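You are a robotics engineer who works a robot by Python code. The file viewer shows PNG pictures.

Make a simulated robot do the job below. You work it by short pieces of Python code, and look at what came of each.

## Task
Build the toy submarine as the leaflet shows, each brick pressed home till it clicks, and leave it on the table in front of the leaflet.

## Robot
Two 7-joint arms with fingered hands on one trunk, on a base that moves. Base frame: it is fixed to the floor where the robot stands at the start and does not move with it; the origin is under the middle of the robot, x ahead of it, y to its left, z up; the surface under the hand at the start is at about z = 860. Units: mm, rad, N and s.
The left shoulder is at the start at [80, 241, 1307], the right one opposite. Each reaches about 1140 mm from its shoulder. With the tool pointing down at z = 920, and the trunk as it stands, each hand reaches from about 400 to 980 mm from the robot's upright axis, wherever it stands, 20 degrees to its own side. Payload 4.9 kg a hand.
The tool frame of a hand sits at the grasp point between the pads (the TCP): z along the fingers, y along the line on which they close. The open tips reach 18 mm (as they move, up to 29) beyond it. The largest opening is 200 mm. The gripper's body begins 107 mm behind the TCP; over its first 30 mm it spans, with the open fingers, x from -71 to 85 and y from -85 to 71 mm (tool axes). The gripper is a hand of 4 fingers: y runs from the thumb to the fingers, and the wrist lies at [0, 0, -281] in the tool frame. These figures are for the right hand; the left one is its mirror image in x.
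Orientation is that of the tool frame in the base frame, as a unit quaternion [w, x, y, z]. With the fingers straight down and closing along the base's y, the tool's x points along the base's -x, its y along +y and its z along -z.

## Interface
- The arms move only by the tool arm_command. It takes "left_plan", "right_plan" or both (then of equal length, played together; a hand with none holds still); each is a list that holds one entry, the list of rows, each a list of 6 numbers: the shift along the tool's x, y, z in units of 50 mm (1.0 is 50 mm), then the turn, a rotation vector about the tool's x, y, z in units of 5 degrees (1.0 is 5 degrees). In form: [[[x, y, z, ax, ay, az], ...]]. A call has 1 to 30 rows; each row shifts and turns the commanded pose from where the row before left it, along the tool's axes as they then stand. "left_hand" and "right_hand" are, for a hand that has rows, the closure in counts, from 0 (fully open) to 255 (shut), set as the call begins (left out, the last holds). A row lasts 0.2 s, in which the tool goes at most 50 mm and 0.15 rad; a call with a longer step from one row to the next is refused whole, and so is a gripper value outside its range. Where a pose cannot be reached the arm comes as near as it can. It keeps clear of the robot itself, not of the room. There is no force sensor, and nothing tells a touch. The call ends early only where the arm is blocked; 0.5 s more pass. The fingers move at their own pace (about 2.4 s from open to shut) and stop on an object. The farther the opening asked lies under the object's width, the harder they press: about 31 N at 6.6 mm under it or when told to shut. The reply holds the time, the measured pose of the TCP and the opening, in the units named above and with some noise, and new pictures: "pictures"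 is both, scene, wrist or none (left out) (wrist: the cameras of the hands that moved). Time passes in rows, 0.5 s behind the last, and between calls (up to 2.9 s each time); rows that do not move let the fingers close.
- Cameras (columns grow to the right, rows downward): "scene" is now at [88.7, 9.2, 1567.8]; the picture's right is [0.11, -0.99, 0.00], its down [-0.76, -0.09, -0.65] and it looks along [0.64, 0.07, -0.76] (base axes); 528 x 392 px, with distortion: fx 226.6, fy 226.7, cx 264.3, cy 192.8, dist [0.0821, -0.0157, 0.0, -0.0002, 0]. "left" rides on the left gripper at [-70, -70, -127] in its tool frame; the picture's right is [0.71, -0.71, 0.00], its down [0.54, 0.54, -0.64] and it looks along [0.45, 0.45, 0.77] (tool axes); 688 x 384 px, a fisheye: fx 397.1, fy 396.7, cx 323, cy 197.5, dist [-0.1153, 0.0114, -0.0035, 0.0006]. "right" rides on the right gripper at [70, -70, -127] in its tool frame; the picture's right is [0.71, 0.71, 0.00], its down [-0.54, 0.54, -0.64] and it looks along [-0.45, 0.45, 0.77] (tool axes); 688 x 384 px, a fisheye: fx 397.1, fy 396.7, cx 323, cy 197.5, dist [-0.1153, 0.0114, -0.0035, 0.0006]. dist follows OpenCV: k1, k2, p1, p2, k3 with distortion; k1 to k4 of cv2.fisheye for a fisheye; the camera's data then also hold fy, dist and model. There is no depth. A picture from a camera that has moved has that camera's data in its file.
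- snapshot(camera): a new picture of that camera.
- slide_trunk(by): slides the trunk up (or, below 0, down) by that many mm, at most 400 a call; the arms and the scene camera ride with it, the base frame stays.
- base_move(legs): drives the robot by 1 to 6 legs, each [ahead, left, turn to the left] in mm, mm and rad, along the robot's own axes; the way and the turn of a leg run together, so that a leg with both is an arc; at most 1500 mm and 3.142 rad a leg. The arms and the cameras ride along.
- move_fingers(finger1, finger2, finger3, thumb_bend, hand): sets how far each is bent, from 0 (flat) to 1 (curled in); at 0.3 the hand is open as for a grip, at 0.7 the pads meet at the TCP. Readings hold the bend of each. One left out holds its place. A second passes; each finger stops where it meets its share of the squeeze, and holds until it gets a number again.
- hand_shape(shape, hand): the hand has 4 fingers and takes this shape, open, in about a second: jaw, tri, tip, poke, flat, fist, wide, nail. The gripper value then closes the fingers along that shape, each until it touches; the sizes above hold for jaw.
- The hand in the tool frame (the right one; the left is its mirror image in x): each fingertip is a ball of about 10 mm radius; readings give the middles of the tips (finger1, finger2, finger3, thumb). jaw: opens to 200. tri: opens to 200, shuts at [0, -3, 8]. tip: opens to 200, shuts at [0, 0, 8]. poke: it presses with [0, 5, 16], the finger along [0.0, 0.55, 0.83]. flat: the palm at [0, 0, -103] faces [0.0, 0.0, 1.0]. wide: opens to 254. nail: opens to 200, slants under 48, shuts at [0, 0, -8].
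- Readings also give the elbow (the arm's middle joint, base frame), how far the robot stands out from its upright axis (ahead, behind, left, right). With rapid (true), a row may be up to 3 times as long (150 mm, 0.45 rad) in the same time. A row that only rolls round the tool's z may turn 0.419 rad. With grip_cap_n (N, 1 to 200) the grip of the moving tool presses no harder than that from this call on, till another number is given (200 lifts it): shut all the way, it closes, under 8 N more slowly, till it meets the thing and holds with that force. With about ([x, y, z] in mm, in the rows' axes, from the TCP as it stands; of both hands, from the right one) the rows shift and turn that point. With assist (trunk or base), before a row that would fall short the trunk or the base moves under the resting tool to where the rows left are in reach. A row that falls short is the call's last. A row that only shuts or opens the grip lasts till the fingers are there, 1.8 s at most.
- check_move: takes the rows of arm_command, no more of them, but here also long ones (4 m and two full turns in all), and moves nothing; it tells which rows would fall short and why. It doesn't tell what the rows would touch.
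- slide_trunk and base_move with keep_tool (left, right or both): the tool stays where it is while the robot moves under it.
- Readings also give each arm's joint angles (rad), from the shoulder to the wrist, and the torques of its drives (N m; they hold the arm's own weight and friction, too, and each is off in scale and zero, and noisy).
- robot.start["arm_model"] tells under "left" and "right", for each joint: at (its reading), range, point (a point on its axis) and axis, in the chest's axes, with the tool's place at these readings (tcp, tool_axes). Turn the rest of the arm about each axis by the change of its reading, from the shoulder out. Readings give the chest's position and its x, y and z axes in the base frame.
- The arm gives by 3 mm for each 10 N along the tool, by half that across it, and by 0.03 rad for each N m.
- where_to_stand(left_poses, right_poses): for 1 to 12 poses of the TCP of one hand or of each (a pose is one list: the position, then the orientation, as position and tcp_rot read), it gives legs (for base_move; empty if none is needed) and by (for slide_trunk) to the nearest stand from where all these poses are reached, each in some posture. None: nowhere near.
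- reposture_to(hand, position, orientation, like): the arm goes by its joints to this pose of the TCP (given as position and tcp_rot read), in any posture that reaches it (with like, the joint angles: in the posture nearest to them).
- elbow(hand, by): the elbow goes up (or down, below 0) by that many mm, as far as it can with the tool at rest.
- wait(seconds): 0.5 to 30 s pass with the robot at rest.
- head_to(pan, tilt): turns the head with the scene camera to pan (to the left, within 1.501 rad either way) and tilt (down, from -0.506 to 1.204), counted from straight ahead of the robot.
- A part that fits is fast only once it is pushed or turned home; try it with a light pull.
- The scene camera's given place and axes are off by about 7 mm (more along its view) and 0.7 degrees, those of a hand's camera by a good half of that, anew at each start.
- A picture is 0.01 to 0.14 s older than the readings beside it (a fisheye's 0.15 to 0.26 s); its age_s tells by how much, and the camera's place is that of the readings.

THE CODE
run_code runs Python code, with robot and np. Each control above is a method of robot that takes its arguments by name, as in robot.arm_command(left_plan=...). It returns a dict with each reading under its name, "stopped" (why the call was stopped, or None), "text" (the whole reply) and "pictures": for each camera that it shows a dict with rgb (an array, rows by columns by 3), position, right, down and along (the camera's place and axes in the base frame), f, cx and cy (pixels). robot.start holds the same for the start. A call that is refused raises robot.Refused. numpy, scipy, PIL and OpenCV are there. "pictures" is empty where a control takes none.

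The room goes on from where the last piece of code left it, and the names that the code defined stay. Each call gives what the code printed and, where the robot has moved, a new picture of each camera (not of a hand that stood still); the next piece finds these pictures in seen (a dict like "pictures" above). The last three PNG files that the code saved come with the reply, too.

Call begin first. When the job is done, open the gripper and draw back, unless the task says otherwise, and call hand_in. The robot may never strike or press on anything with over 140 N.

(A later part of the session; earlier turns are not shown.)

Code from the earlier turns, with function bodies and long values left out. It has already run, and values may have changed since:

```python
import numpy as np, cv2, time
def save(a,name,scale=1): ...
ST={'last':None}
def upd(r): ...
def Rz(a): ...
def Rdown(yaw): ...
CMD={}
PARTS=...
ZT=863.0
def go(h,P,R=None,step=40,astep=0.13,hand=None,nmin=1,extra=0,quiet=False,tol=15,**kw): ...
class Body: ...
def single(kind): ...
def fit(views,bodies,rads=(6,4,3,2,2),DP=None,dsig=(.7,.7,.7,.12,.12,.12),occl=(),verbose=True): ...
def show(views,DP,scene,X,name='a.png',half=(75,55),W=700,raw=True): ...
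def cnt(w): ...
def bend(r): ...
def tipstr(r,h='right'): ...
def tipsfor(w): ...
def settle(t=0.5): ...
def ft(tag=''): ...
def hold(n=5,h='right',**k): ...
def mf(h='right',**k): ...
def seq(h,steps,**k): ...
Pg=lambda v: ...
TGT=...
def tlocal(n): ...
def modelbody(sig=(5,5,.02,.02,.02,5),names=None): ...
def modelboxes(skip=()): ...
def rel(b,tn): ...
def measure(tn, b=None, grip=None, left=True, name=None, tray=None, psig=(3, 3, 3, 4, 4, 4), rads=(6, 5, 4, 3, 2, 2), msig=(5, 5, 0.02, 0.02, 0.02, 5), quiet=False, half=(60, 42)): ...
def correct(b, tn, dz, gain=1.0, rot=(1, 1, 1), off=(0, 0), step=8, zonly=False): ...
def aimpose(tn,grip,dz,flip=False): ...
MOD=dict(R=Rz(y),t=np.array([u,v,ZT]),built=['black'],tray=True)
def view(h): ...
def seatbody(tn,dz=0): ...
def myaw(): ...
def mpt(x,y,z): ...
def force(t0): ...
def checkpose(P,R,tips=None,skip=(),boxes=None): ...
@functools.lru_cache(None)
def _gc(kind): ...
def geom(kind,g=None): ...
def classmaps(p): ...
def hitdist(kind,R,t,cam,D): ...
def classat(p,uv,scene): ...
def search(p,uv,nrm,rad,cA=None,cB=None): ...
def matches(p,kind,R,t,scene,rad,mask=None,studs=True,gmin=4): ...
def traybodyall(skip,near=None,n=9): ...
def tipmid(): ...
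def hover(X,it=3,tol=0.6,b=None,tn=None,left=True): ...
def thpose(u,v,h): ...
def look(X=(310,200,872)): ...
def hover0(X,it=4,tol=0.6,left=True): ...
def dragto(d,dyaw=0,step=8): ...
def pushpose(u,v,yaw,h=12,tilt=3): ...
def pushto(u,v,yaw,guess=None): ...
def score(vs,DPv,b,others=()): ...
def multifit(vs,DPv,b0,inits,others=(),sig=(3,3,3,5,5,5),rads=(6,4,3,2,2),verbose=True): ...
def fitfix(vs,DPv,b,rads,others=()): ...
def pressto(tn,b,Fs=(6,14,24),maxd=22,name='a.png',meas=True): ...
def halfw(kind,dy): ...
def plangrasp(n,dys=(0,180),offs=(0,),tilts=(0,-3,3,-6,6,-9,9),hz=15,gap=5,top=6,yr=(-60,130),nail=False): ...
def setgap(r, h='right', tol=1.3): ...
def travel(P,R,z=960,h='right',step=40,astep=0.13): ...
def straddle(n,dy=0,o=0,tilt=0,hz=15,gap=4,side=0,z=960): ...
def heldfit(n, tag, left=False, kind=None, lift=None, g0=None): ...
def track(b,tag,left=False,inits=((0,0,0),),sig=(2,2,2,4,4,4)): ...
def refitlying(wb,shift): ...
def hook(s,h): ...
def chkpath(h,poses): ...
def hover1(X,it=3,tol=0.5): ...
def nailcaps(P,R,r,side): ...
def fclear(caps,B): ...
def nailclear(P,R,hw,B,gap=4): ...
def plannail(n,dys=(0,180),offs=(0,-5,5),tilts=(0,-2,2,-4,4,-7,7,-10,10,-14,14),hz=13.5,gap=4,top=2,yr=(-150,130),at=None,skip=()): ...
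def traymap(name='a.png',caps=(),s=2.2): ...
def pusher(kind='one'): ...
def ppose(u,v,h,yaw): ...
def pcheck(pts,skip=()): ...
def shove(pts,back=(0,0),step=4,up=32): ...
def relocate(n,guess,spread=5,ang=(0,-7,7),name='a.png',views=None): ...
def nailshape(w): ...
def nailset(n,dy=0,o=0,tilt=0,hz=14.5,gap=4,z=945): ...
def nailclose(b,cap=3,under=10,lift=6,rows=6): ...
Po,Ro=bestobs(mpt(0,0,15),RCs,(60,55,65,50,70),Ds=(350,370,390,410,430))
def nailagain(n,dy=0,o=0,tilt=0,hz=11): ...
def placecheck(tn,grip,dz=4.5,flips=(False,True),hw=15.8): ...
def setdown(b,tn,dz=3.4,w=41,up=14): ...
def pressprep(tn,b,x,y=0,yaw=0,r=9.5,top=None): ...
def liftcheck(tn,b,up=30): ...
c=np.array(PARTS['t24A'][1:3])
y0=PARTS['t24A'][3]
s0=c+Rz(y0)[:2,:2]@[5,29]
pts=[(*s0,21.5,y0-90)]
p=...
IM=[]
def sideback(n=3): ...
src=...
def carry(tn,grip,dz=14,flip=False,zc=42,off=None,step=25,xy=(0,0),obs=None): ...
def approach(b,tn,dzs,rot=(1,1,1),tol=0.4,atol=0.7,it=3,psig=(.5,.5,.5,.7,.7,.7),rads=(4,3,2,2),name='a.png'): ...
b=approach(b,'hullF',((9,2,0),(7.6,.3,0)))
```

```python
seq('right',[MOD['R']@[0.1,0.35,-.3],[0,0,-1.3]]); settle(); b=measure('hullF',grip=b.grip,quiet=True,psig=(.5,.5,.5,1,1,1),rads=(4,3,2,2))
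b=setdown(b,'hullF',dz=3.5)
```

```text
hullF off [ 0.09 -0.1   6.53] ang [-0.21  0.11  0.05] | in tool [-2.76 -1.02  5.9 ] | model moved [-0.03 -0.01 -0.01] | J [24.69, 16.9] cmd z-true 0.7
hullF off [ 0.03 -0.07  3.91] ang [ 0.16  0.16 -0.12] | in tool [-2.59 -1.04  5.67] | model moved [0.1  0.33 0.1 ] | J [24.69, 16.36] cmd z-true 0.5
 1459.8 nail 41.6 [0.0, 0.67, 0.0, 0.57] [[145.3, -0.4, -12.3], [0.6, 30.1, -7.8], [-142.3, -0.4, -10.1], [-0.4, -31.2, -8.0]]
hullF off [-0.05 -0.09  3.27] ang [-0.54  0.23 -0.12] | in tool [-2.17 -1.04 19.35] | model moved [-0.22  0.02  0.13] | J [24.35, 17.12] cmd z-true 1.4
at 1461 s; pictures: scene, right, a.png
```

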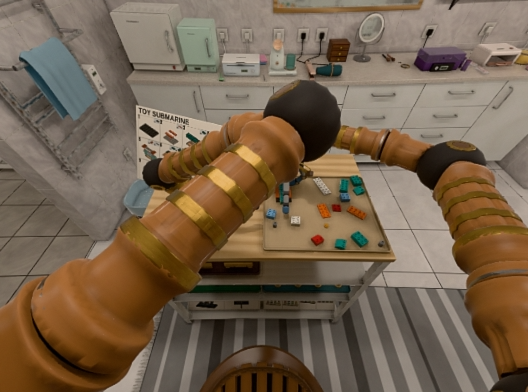

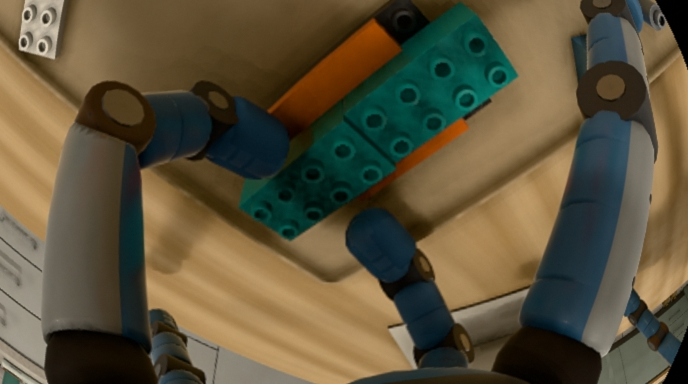

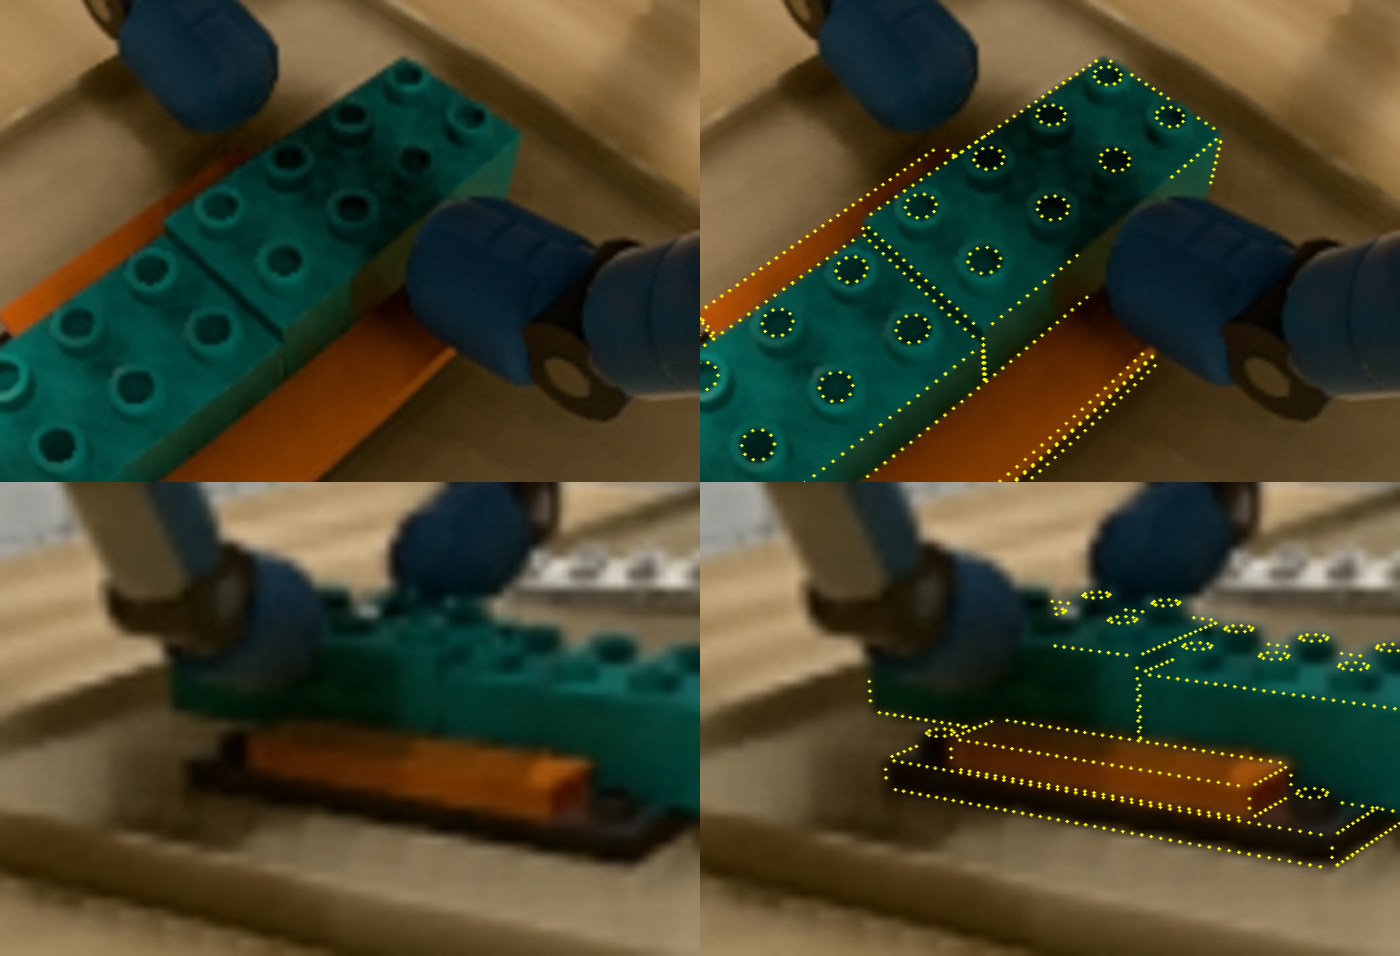

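```python
print(checkpose(mpt(24,0,45),Rdown(myaw()+90),tipsfor(0)))
b=pressprep('hullF',b,24,yaw=90,r=9)
b=pressto('hullF',b,Fs=(10,22,34),maxd=26)
```

```text
([(36.2, 'wplate', 'f1'), (51.7, 'leaflet', 'f3'), (54.9, 'rimF', 'th')], 41)
[0.1, 0.69, 0.0, 0.7] f2 [0.5, 11.4, 8.6] th [1.1, -9.6, 7.8]
hullF off [ 0.17 -0.18  3.36] ang [-0.68  0.22  0.07] | in tool [ 0.38 -8.66 59.18] | model moved [ 0.15 -0.04  0.07] | J [24.89, 17.15] cmd z-true 0.4
hullF off [ 0.16 -0.16  3.31] ang [-0.67  0.13  0.03] | in tool [ 0.96 -7.86 45.01] | model moved [0.12 0.15 0.05] | J [24.92, 17.06] cmd z-true 0.7
tips at [23.59  0.14 46.96]
hullF off [ 0.2  -0.13  3.35] ang [-0.6   0.09  0.03] | in tool [ 1.21 -8.72 39.52] | model moved [ 1.57 -0.04  0.06] | J [22.72, 14.08] cmd z-true -2.4
   down 8.5 F 9.9 [-0.06 -2.2  -2.98  0.52  0.12 -0.37 -0.03]
hullF off [ 0.07 -0.26  3.3 ] ang [-1.06 -0.85  0.05] | in tool [ 1.62 -8.79 37.38] | model moved [-0.32  0.43  0.15] | J [20.32, 9.94] cmd z-true -5.2
   down 13.5 F 23.7 [ 1.02 -4.6  -7.12 -1.01 -0.5  -0.1   0.02]
hullF off [ 0.1  -0.49  1.11] ang [-0.13  0.54  0.22] | in tool [ 1.63 -7.88 35.44] | model moved [-0.02 -0.13 -0.01] | J [16.06, 6.91] cmd z-true -10.1
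   down 22.6 F 33.8 [ -0.53  -8.86 -10.15   0.04   0.29   0.04  -0.02]
at 1479 s; pictures: scene, right, a.png
```

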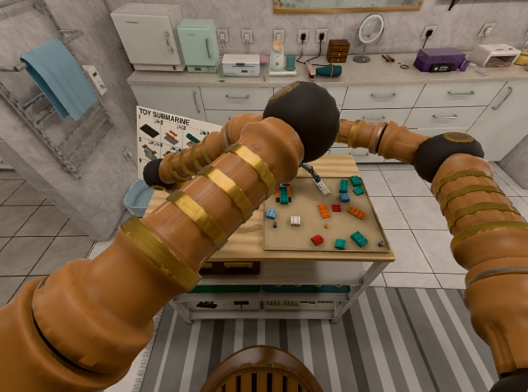

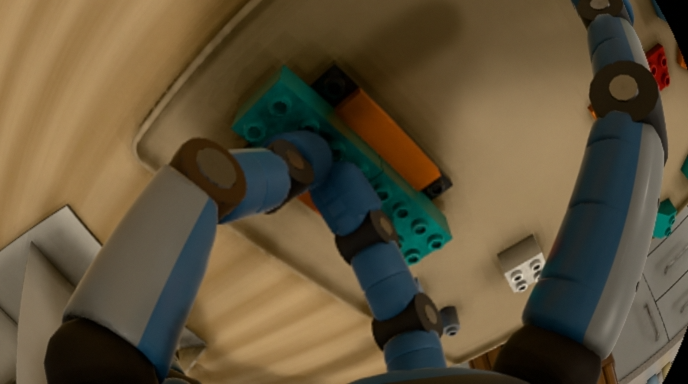

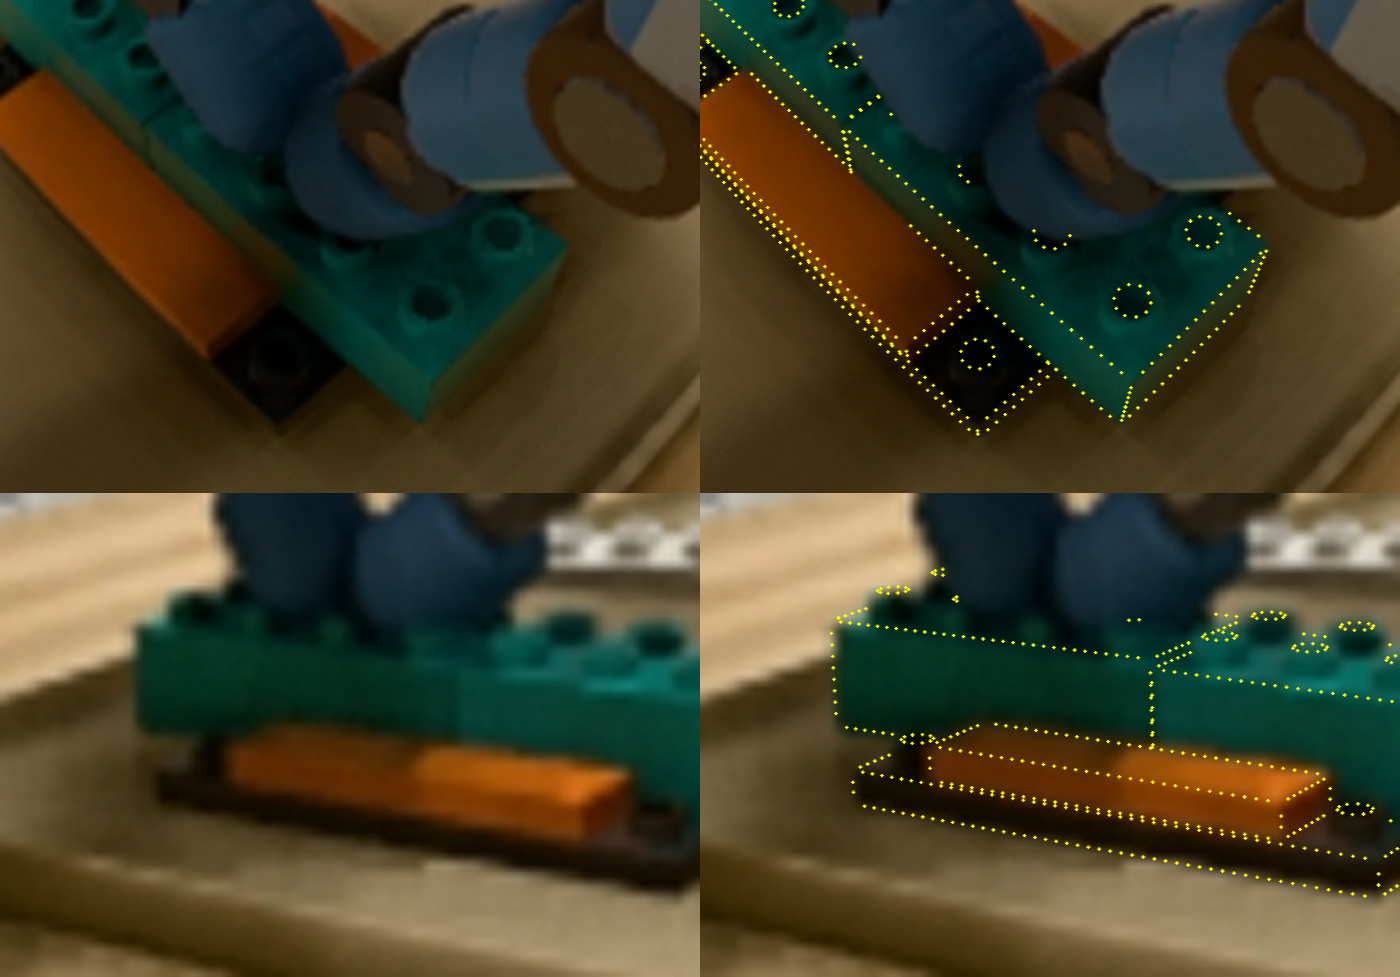

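```python
b=pressto('hullF',b,Fs=(6,13),maxd=10)
seq('right',[[0,0,5],[0,0,5]]); b=liftcheck('hullF',b,40)
```

```text
hullF off [ 0.06 -0.35  0.58] ang [-0.01  0.55  0.22] | in tool [ 1.49 -7.8  35.84] | model moved [ 0.05 -0.1  -0.  ] | J [15.04, 5.22] cmd z-true -11.8
   down 1.8 F 5.6 [ 0.33 -1.02 -1.69 -0.61 -0.18 -0.14 -0.02]
hullF off [ 0.08 -0.23  0.42] ang [0.25 0.28 0.12] | in tool [ 1.42 -7.81 35.89] | model moved [ 0.04  0.04 -0.01] | J [12.64, 2.83] cmd z-true -13.9
   down 4.1 F 13.6 [-0.75 -3.42 -4.08 -0.51  0.05  0.52  0.02]
hullF off [ 0.1  -0.09  0.45] ang [ 0.42  0.44 -0.05] | in tool [-0.45 -8.54 71.73] | model moved [-0.77  0.04 -0.06] | J [24.94, 17.24] cmd z-true 0.2
at 1484 s; pictures: scene, right, a.png
```

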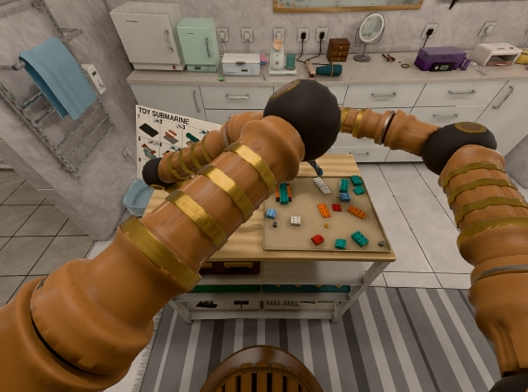

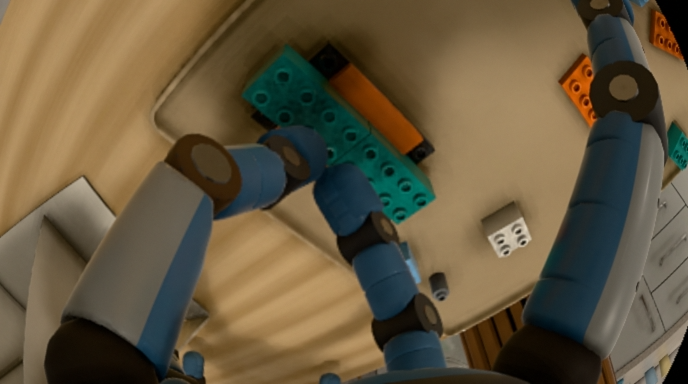

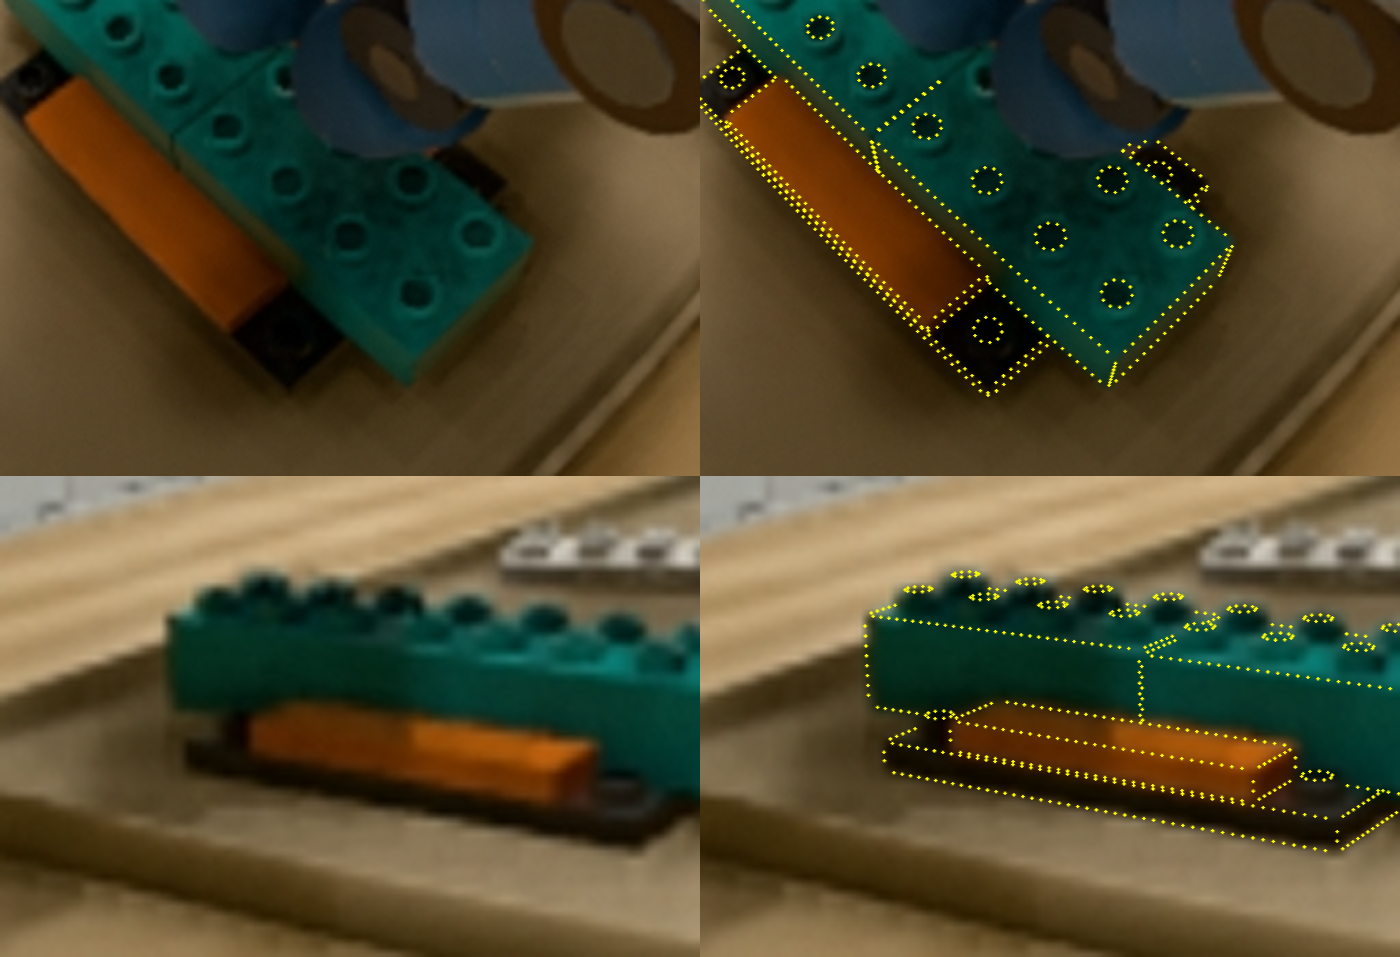

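```python
src='''
def audit(vs,names=None,name=None,half=(85,55),X=None):
    names=names or MOD['built']; tray=[traybodyall([])] if MOD['tray'] else []
    M=modelbody(names=names); DPv=fit(vs,tray,(7,5,3),occl=M.scene(),verbose=False) if tray else None
    DPv=fit(vs,[M]+tray,(6,4,3,2),DP=DPv,verbose=False); MOD['R'],MOD['t']=M.R,M.t
    for n in names[1:] if len(names)<7 else names[3:]:
        rest=[x for x in names if x!=n]; k,Rl,tl=tlocal(n); b=Body(single(k),M.R@Rl,M.t+M.R@tl,(1,1,1,2,2,2),n)
        fitfix(vs,DPv,b,(3,2,2),modelbody(names=rest).scene()); t,e=rel(b,n); print('%-6s'%n,t,e)
    if name: show(vs[:3],DPv[:3],M.scene(),mpt(*(X or (0,0,15))),name,half=half)
    return DPv
'''
open('h28.py','w').write(src); exec(src)
setgap(70); vs=[]
for x,y,z,yw in ((0,0,62,90),(10,-10,62,30),(-10,-10,62,-30)):
    go('right',mpt(x,y,z),Rdown(yw),quiet=True); settle(); vs.append(view('right'))
vs.append(view('left'))
audit(vs,MOD['built']+['hullF'],'a.png')
```

```text
gap [0.1, 0.45, 0.0, 0.46] f2 [0.6, 73.2, 7.4] th [-0.2, -69.6, 8.0]
tileR  [ 0.05 -0.11  0.41] [ 0.93 -0.27 -0.13]
tileL  [0.03 0.02 0.19] [-1.97 -0.07  0.02]
hullR  [-0.06  0.04 -0.12] [ 0.03  0.09 -0.01]
hullF  [ 0.09  0.06 -0.11] [ 0.08 -0.09  0.02]
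at 1495 s; pictures: scene, right, a.png
```

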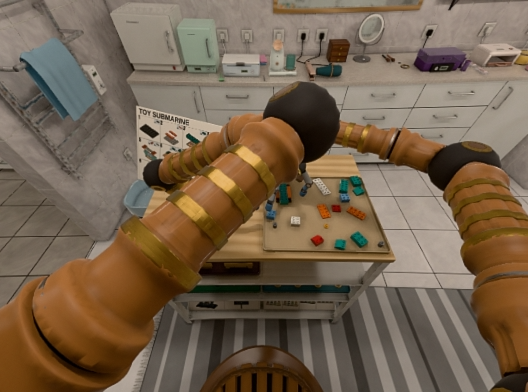

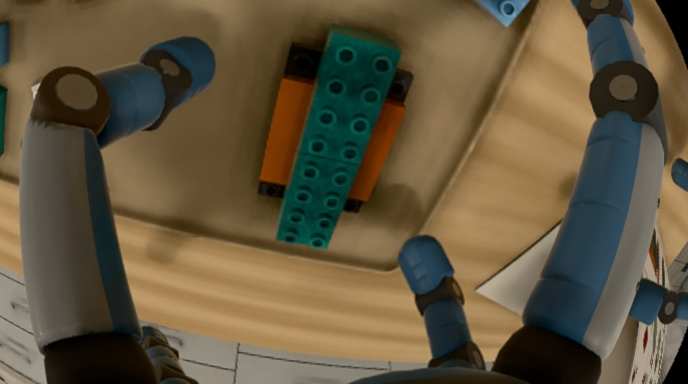

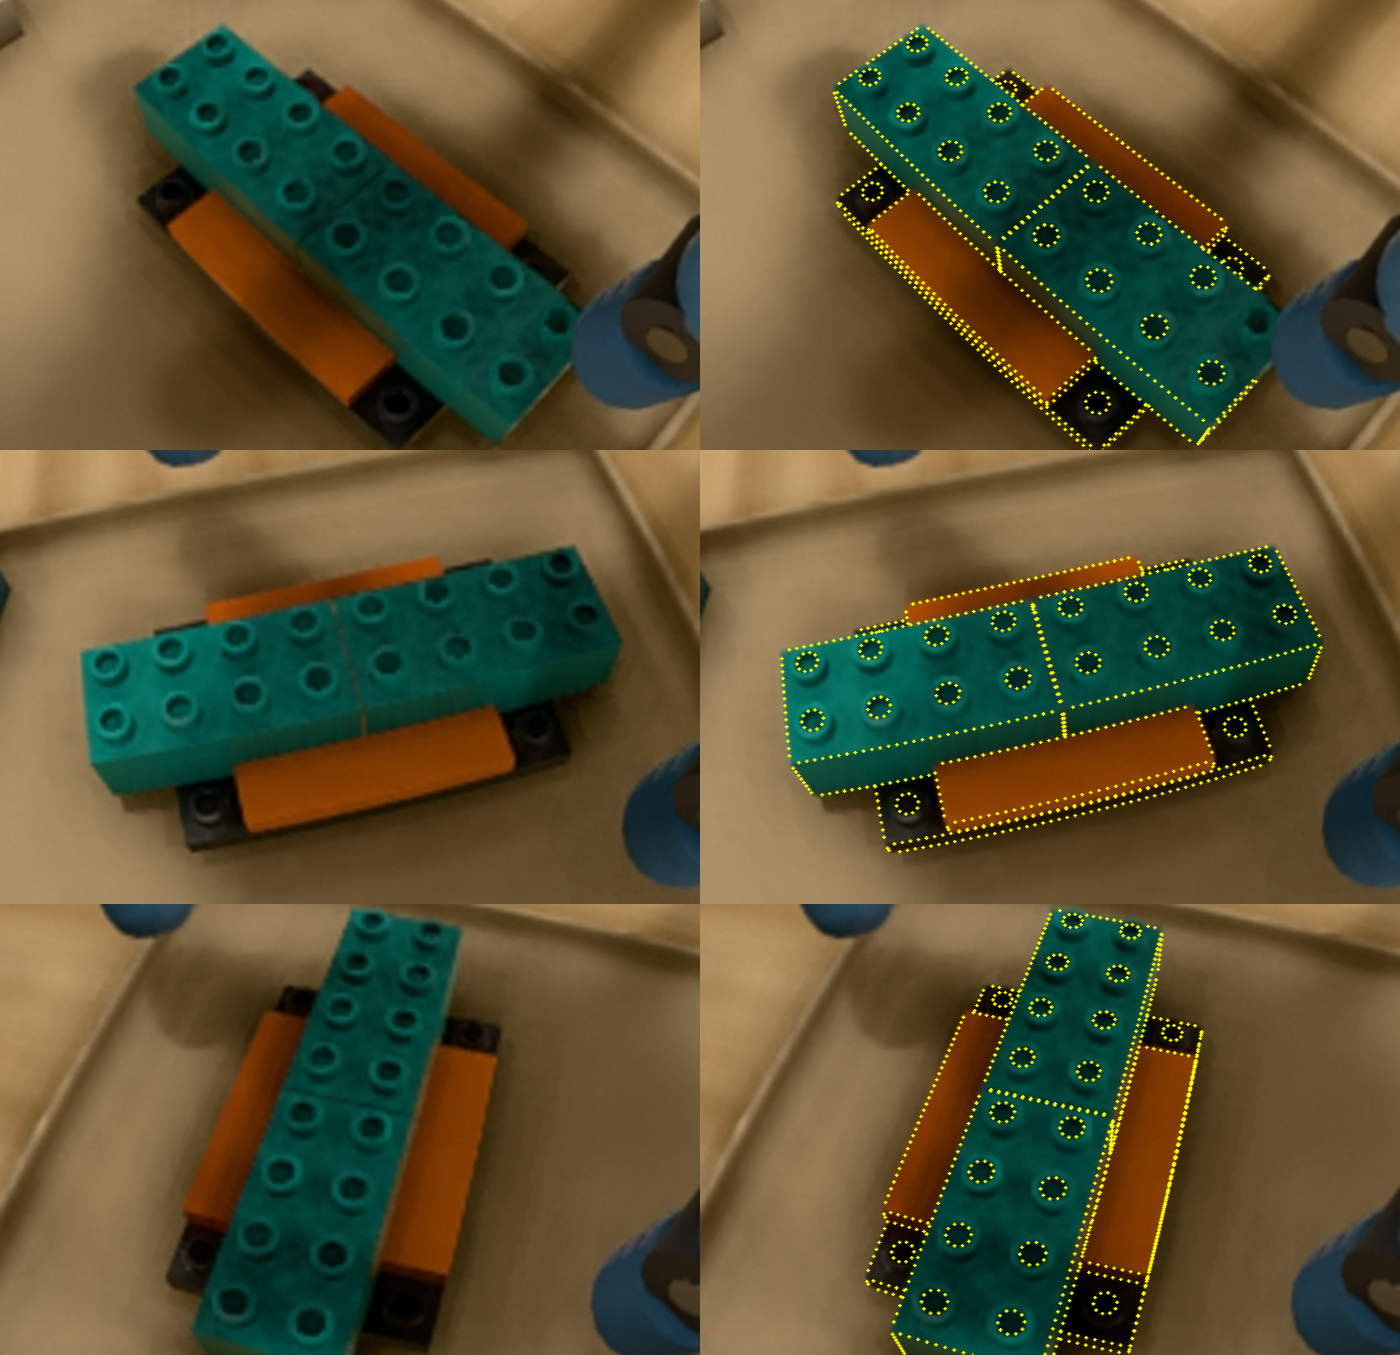

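```python
MOD['built'].append('hullF')
for n in ('blueA','blueB'): plannail(n,dys=(0,90,180,270),offs=(0,),top=3,hz=11.5,tilts=(0,1.5,3,-1.5,-3,5,-5,8,-8))
traymap()
```

```text
blueA (-1.1, 90, 72, 0, 1.5, [(-0.9, 'white'), (4.6, 'rimL'), (69.8, 'rimL'), (7.0, 'MhullR')], (-1.0, -2.5))
blueA (-1.1, 270, -108, 0, -1.5, [(69.8, 'rimL'), (7.0, 'MhullR'), (-0.9, 'white'), (4.6, 'rimL')], (-2.5, -1.0))
blueA (-2.7, 90, 72, 0, 0, [(-2.7, 'white'), (4.8, 'rimL'), (70.5, 'rimL'), (6.5, 'MhullR')], (-4.5, 1.0))
blueB (-4.7, 0, 2, 0, -1.5, [(3.7, 't23A'), (18.7, 'rplate'), (-3.8, 'rimF'), (5.0, 'tslB')], (-8.0, 1.0))
blueB (-5.7, 0, 2, 0, 0, [(3.8, 't23A'), (19.0, 'rplate'), (-5.7, 'rimF'), (4.7, 'tslB')], (-4.5, -1.7))
blueB (-7.7, 0, 2, 0, 1.5, [(3.9, 't23A'), (19.2, 'wplate'), (-7.5, 'rimF'), (4.5, 'tslB')], (-1.0, -3.8))
at 1495 s; pictures: a.png
```

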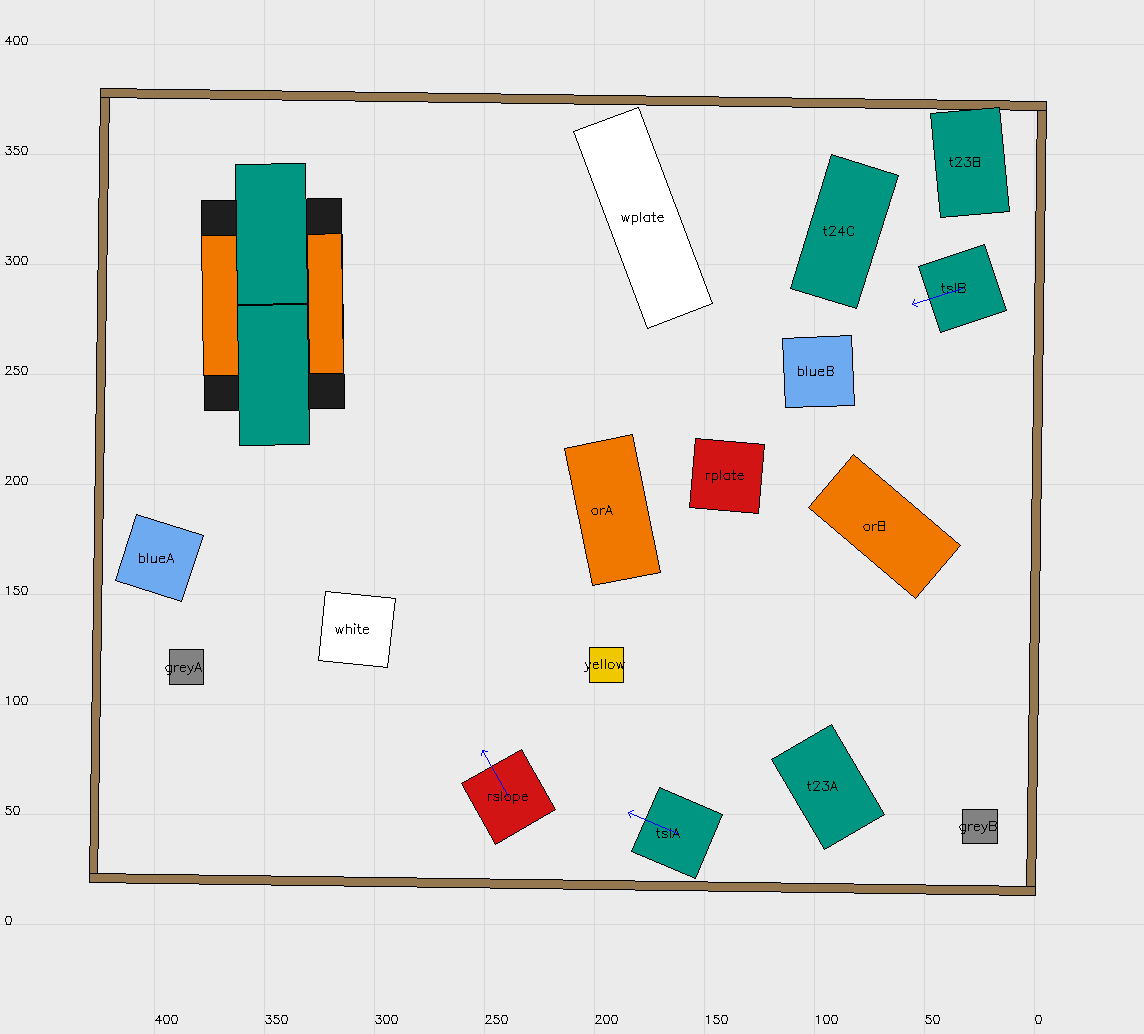

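```python
go('left',Po+[20,130,15],quiet=True)
IM=[]; b=nailset('blueA',90,0,3,hz=11.5); b=nailclose(b,cap=3.5,under=12)
seq('right',[[0,0,3]]); settle(1); b=track(b,'wait'); save(np.vstack([np.hstack(IM[:2]),np.hstack(IM[2:])]),'a.png',1.1)
```

```text
fit {('r0', 'blueA'): (109, 0.23), ('r0', 'tray'): (158, 0.41)}
blueA at [166.44 397.38 865.5 ] [ -0.     0.   -17.78] moved [ 0.18 -0.18 -0.02] | hand -cmd [ 0.48  3.76 -1.71] dp [-1.43  0.27  0.1   0.04  0.03 -0.01]
servo 1 true-P [ 0.97 -1.08  1.21] [1.3, 21.56, 17.38, 0.05] misfit {}
servo 2 true-P [-0.15  0.06 -0.17] [1.41, 21.3, 16.98, 0.61] misfit {}
open t 1514.4 sc 60 z 0.1 in tool [-0.5   0.54  3.26] rot 0 tips [30.8 -7.9] [-29.4  -7.4] ball h 11.0 J [21.3, 16.98]
pinch t 1516.4 sc 61 z 1.4 in tool [-0.3  -0.44  2.78] rot [ 0.38  0.18 -0.06] tips [24.6 -7. ] [-22.6  -7.7] ball h 11.5 J [20.48, 15.77]
 1516.4 nail 26.9 [0.14, 0.7, 0.13, 0.59] [[130.6, 0.2, -1.7], [0.2, 24.6, -7.0], [-134.4, 0.2, -3.8], [-0.3, -22.6, -7.7]]
up t 1517.2 sc 56 z 5.6 in tool [-0.23 -0.54  2.64] rot [0.47 0.28 0.02] tips [24.6 -7. ] [-22.6  -7.7] ball h 15.6 J [21.66, 17.07]
wait t 1518.7 sc 57 z 8.9 in tool [-0.2  -0.57  2.64] rot [ 0.45  0.29 -0.03] tips [24.6 -7. ] [-22.6  -7.7] ball h 18.9 J [21.48, 17.33]
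at 1519 s; pictures: scene, right, left, a.png
```

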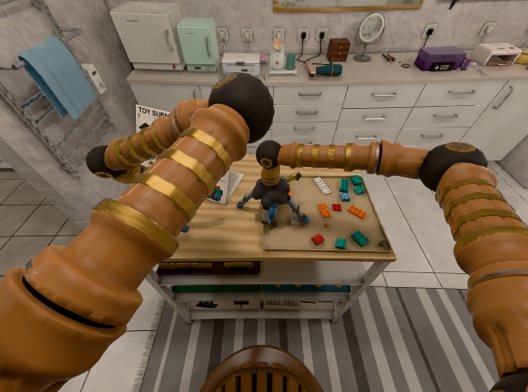

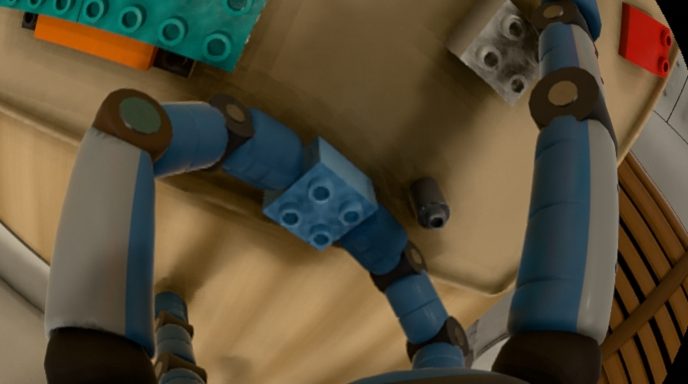

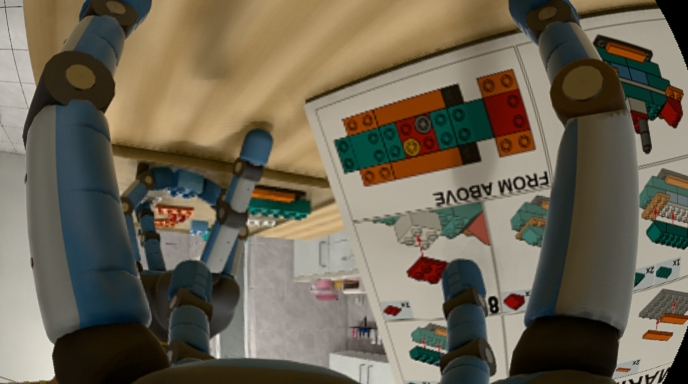

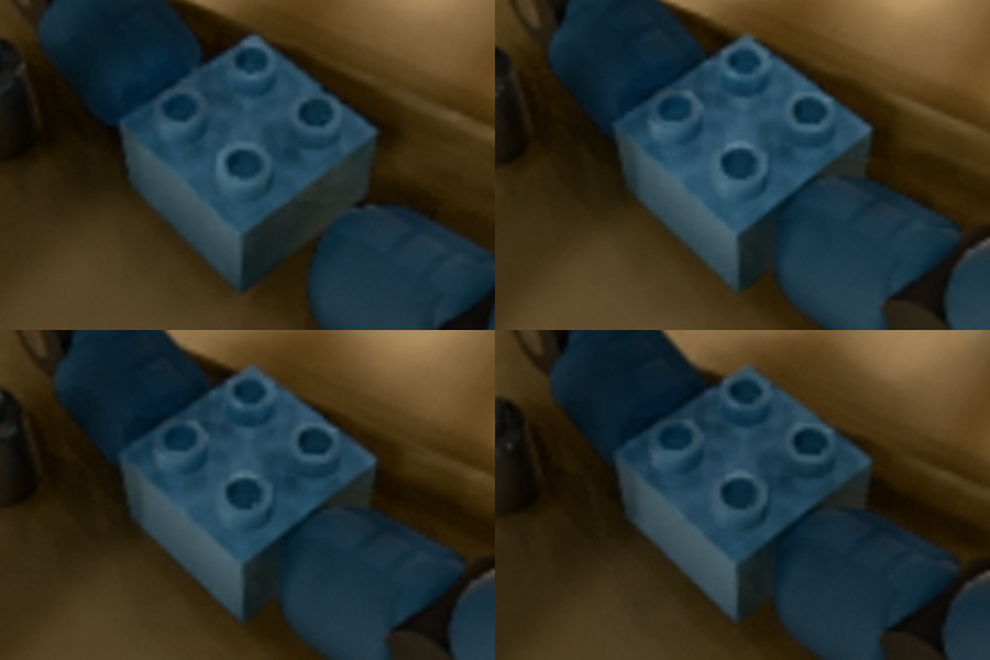

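```python
del PARTS['blueA']
placecheck('blueR',b.grip,flips=(-90,))
b=carry('blueR',b.grip,dz=14,flip=-90,zc=45,obs=(Po,Ro)); b=approach(b,'blueR',(8,6))
```

```text
blueR -90 [0.05 2.45 0.55] [[(16.5, 'white'), (3.7, 'MhullR'), (15.7, 'rimF'), (3.0, 'MhullR')], [(21.8, 'white'), (7.6, 'MhullR'), (28.1, 'rimF'), (6.6, 'MhullR')]]
blueR off [-0.37 -0.66 13.73] ang [ 0.23 -0.45 -0.06] | in tool [-0.26 -0.68  2.89] | model moved [ 0.12 -0.4  -0.04] | J [23.51, 17.18] cmd z-true 1.2
blueR off [ 0.84 -0.29  8.53] ang [ 0.31 -0.12 -0.16] | in tool [-0.36 -0.6   3.  ] | model moved [-0.13  0.13  0.02] | J [23.9, 17.15] cmd z-true 0.6
blueR off [ 0.95 -0.22  8.43] ang [ 0.34 -0.22 -0.18] | in tool [-0.43 -0.52  3.11] | model moved [ 0.01 -0.01  0.01] | J [23.87, 17.1] cmd z-true 0.2
blueR off [-0.33 -0.27  7.09] ang [-0.01 -0.45 -0.16] | in tool [-0.46 -0.5   3.14] | model moved [ 0.22 -0.3   0.02] | J [24.16, 17.33] cmd z-true 1.3
blueR off [-0.35  0.31  7.  ] ang [ 0.06 -0.09 -0.11] | in tool [-0.48 -0.5   3.14] | model moved [-0.26  0.24  0.02] | J [23.8, 17.08] cmd z-true 0.7
blueR off [-0.18 -0.02  6.69] ang [ 0.11 -0.11 -0.14] | in tool [-0.46 -0.51  3.09] | model moved [ 0.02 -0.01 -0.01] | J [23.74, 17.1] cmd z-true 0.5
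at 1530 s; pictures: scene, right, left, a.png
```

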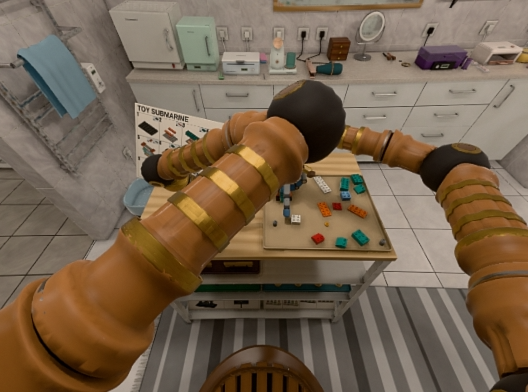

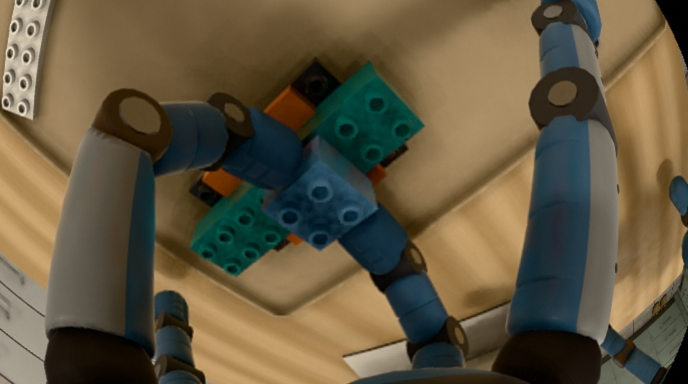

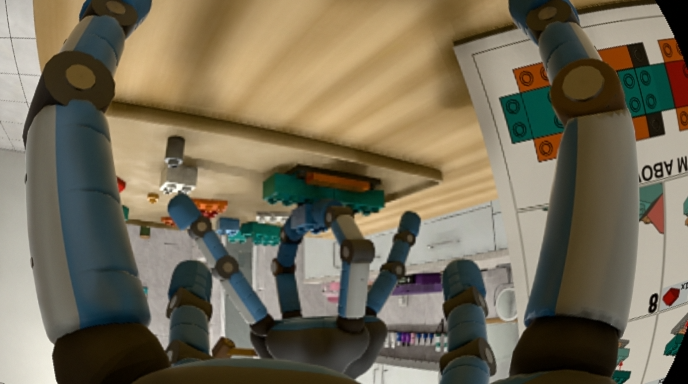

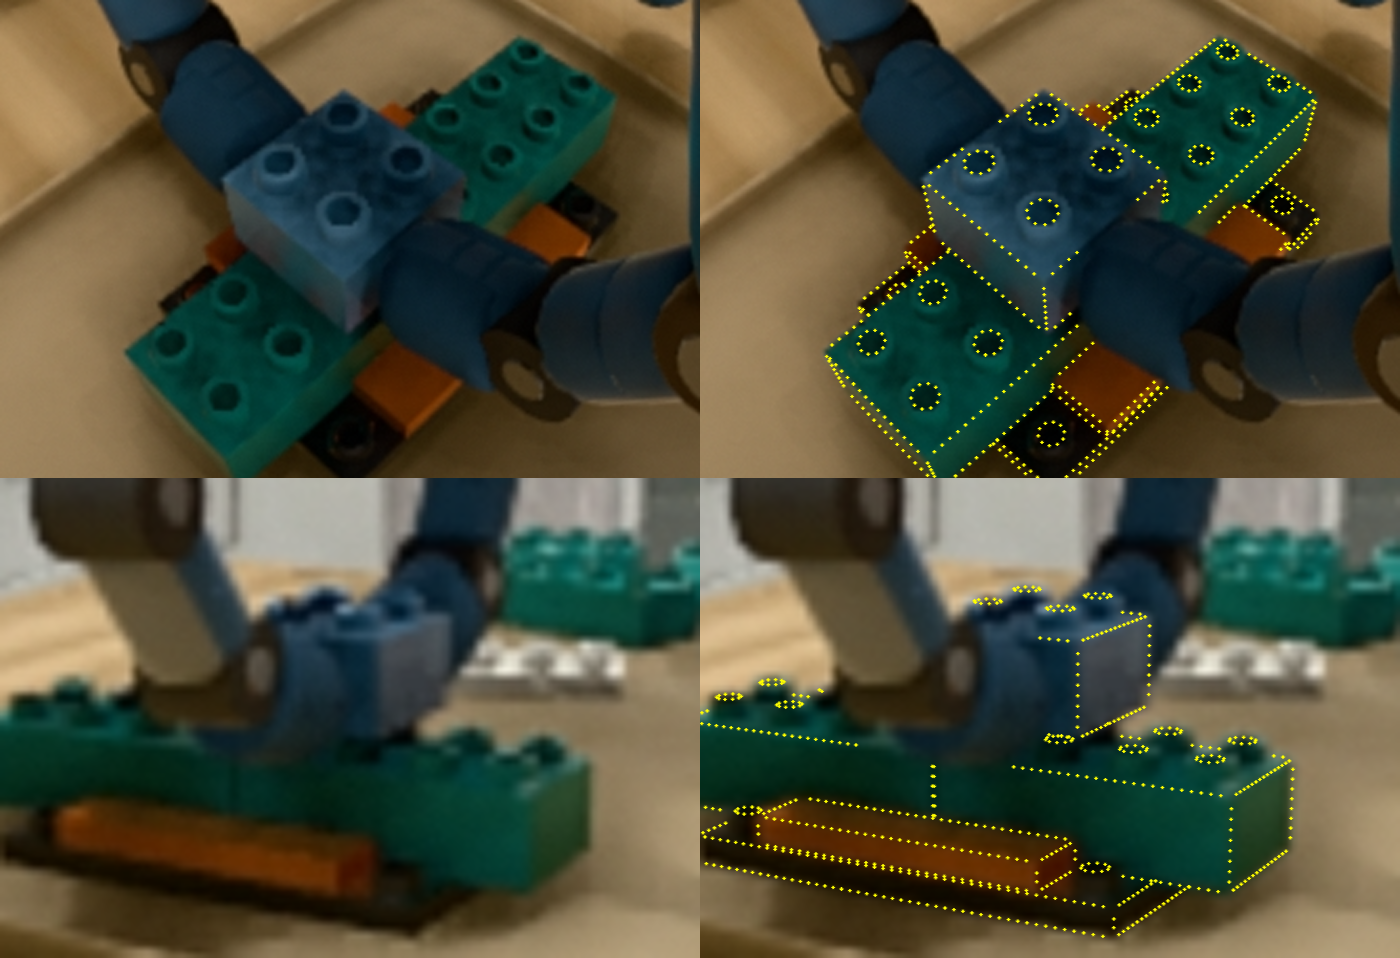

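```python
src='''
def tipmid():
    m=ST['m']; t=np.array(ST['last']['right_fingertips']); return m['P']+m['R']@(t[3] if ST.get('push')=='one' else (t[1]+t[3])/2)
def pressprep(tn,b,x,y=0,yaw=0,r=9,top=None,gap=2):
    k,_,_,z,_=TGT[tn]; top=z+geom(k)['h']+(4.45 if geom(k)['studs'] else 0) if top is None else top
    if CMD['right'][0][2]<mpt(0,0,top)[2]+45: go('right',CMD['right'][0]*[1,1,0]+[0,0,mpt(0,0,top)[2]+50],quiet=True,step=25)
    if ST.get('slant',True) or ST['last']['right_shape']!='fingers': hold(1,grip_cap_n=200); upd(robot.hand_shape(shape='tip',hand='right')); ST['slant']=False
    if r=='one': mf(finger1=0,finger2=0,finger3=0,thumb_bend=.695)
    else: mf(finger1=0,finger3=0,finger2=bend(r),thumb_bend=bend(r))
    settle(1.5); ST['push']=r; print(tipstr(ST['last'])); t=np.array(ST['last']['right_fingertips']); c=t[3] if r=='one' else (t[1]+t[3])/2
    R=Rdown(myaw()+yaw); go('right',mpt(x,y,top+30)-R@c+ST['off'],R,quiet=True); settle()
    b=measure(tn,b=b,quiet=True,psig=(.5,.5,1,2,2,1),rads=(4,3,2,2))
    return hover((x,y,top+3.5+10.7+gap),b=b,tn=tn)
def pressto(tn,b,Fs=(6,14,24),maxd=30,name='a.png',meas=True,t0=None,stop=None):
    t0=np.array(ST['last']['right_joint torques']) if t0 is None else t0; ST['t0']=t0; d=0; F=force(t0)
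    for Ft in Fs:
        while F<Ft-1.5 and d<maxd:
            s=float(np.clip((Ft-F)/3.,1,2.5)); go('right',CMD['right'][0]-[0,0,s],quiet=True,step=2); d+=s; F=force(t0)
        settle(); F=force(t0)
        if meas: b=measure(tn,b=b,quiet=True,psig=(.5,.5,1.5,2,2,1),rads=(4,3,2,2),name=name)
        print('   down %.1f F %.1f'%(d,F),(ST['last']['right_joint torques']-t0)[:4],'tip',(tipmid()-MOD['t'])@MOD['R'],ST['last']['right_fingertips'][3])
    return b
def liftcheck(tn,b,up=40):
    F=max(force(ST['t0']),0); seq('right',[[0,0,4]]*int(2+F/10)+[[0,0,10],[0,0,up-15]]); settle()
    return measure(tn,b=b,quiet=True,psig=(.5,.5,1,2,2,1),rads=(4,3,2,2),name='a.png',half=(70,48))
def setdown(b,tn,dz=3.4,w=41,up=14):
    t,e=rel(b,tn); seq('right',[MOD['R']@[-t[0]*.3,-t[1]*.3,(dz-t[2])/2]]*2)
    b=measure(tn,grip=b.grip,quiet=True,psig=(.7,.7,1,1,1,1),rads=(4,3,2,2))
    hold(3,hand=cnt(w),grip_cap_n=200); ST['slant']=True; seq('right',[[0,0,3],[0,0,up-3]]); settle()
    return measure(tn,b=b,quiet=True,psig=(1,1,1,2,2,2),rads=(5,4,3,2,2),name='a.png',half=(70,48))
'''
open('h29.py','w').write(src); exec(src)
b=setdown(b,'blueR',dz=3.3)
t,e=rel(b,'blueR'); assert np.abs(t[:2]).max()<1 and t[2]<4.2
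b=pressprep('blueR',b,-16,yaw=0,r='one'); b=pressto('blueR',b,Fs=(8,16))
```

```text
blueR off [-0.04 -0.36  5.02] ang [ 0.15 -0.09 -0.14] | in tool [-0.35 -0.68  2.9 ] | model moved [-1.01  2.46  0.05] | J [24.04, 17.29] cmd z-true -1.0
blueR off [ 0.08 -0.12  3.75] ang [-0.19 -0.4  -0.03] | in tool [-1.5  -0.37 17.05] | model moved [ 1.12 -1.63 -0.25] | J [23.62, 17.24] cmd z-true 0.0
[0.0, 0.1, 0.0, 0.69] f2 [0.2, 139.6, -9.7] th [0.2, -11.5, 8.3]
blueR off [ 0.19 -0.04  3.56] ang [-0.1  -0.59 -0.19] | in tool [ -0.75 -11.76  59.49] | model moved [ 0.11 -0.26  0.18] | J [23.21, 17.68] cmd z-true 0.1
blueR off [0.21 0.   3.66] ang [-0.32 -0.5  -0.21] | in tool [  0.04 -11.91  44.92] | model moved [-0.25  0.27 -0.1 ] | J [24.08, 17.57] cmd z-true -0.3
tips at [-16.07   0.5   65.88]
blueR off [-0.47  1.26  3.71] ang [ 0.19 -0.44  1.03] | in tool [  1.78 -10.08  35.96] | model moved [ 1.2  -1.71 -1.44] | J [22.83, 16.48] cmd z-true -0.3
   down 8.9 F 3.6 [-0.38 -1.25 -1.09 -0.08] tip [-15.09   1.28  57.38] [0.2, -10.2, 7.9]
blueR off [-0.74  2.23  3.28] ang [ 0.78 -0.95  3.02] | in tool [  1.08 -11.75  35.39] | model moved [ 0.14 -5.1  -5.08] | J [16.68, 9.86] cmd z-true -8.8
   down 18.5 F 25.7 [-2.57 -7.4  -7.71 -0.28] tip [-15.77   3.4   54.87] [-0.2, -10.9, 9.4]
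at 1551 s; pictures: scene, right, a.png
```

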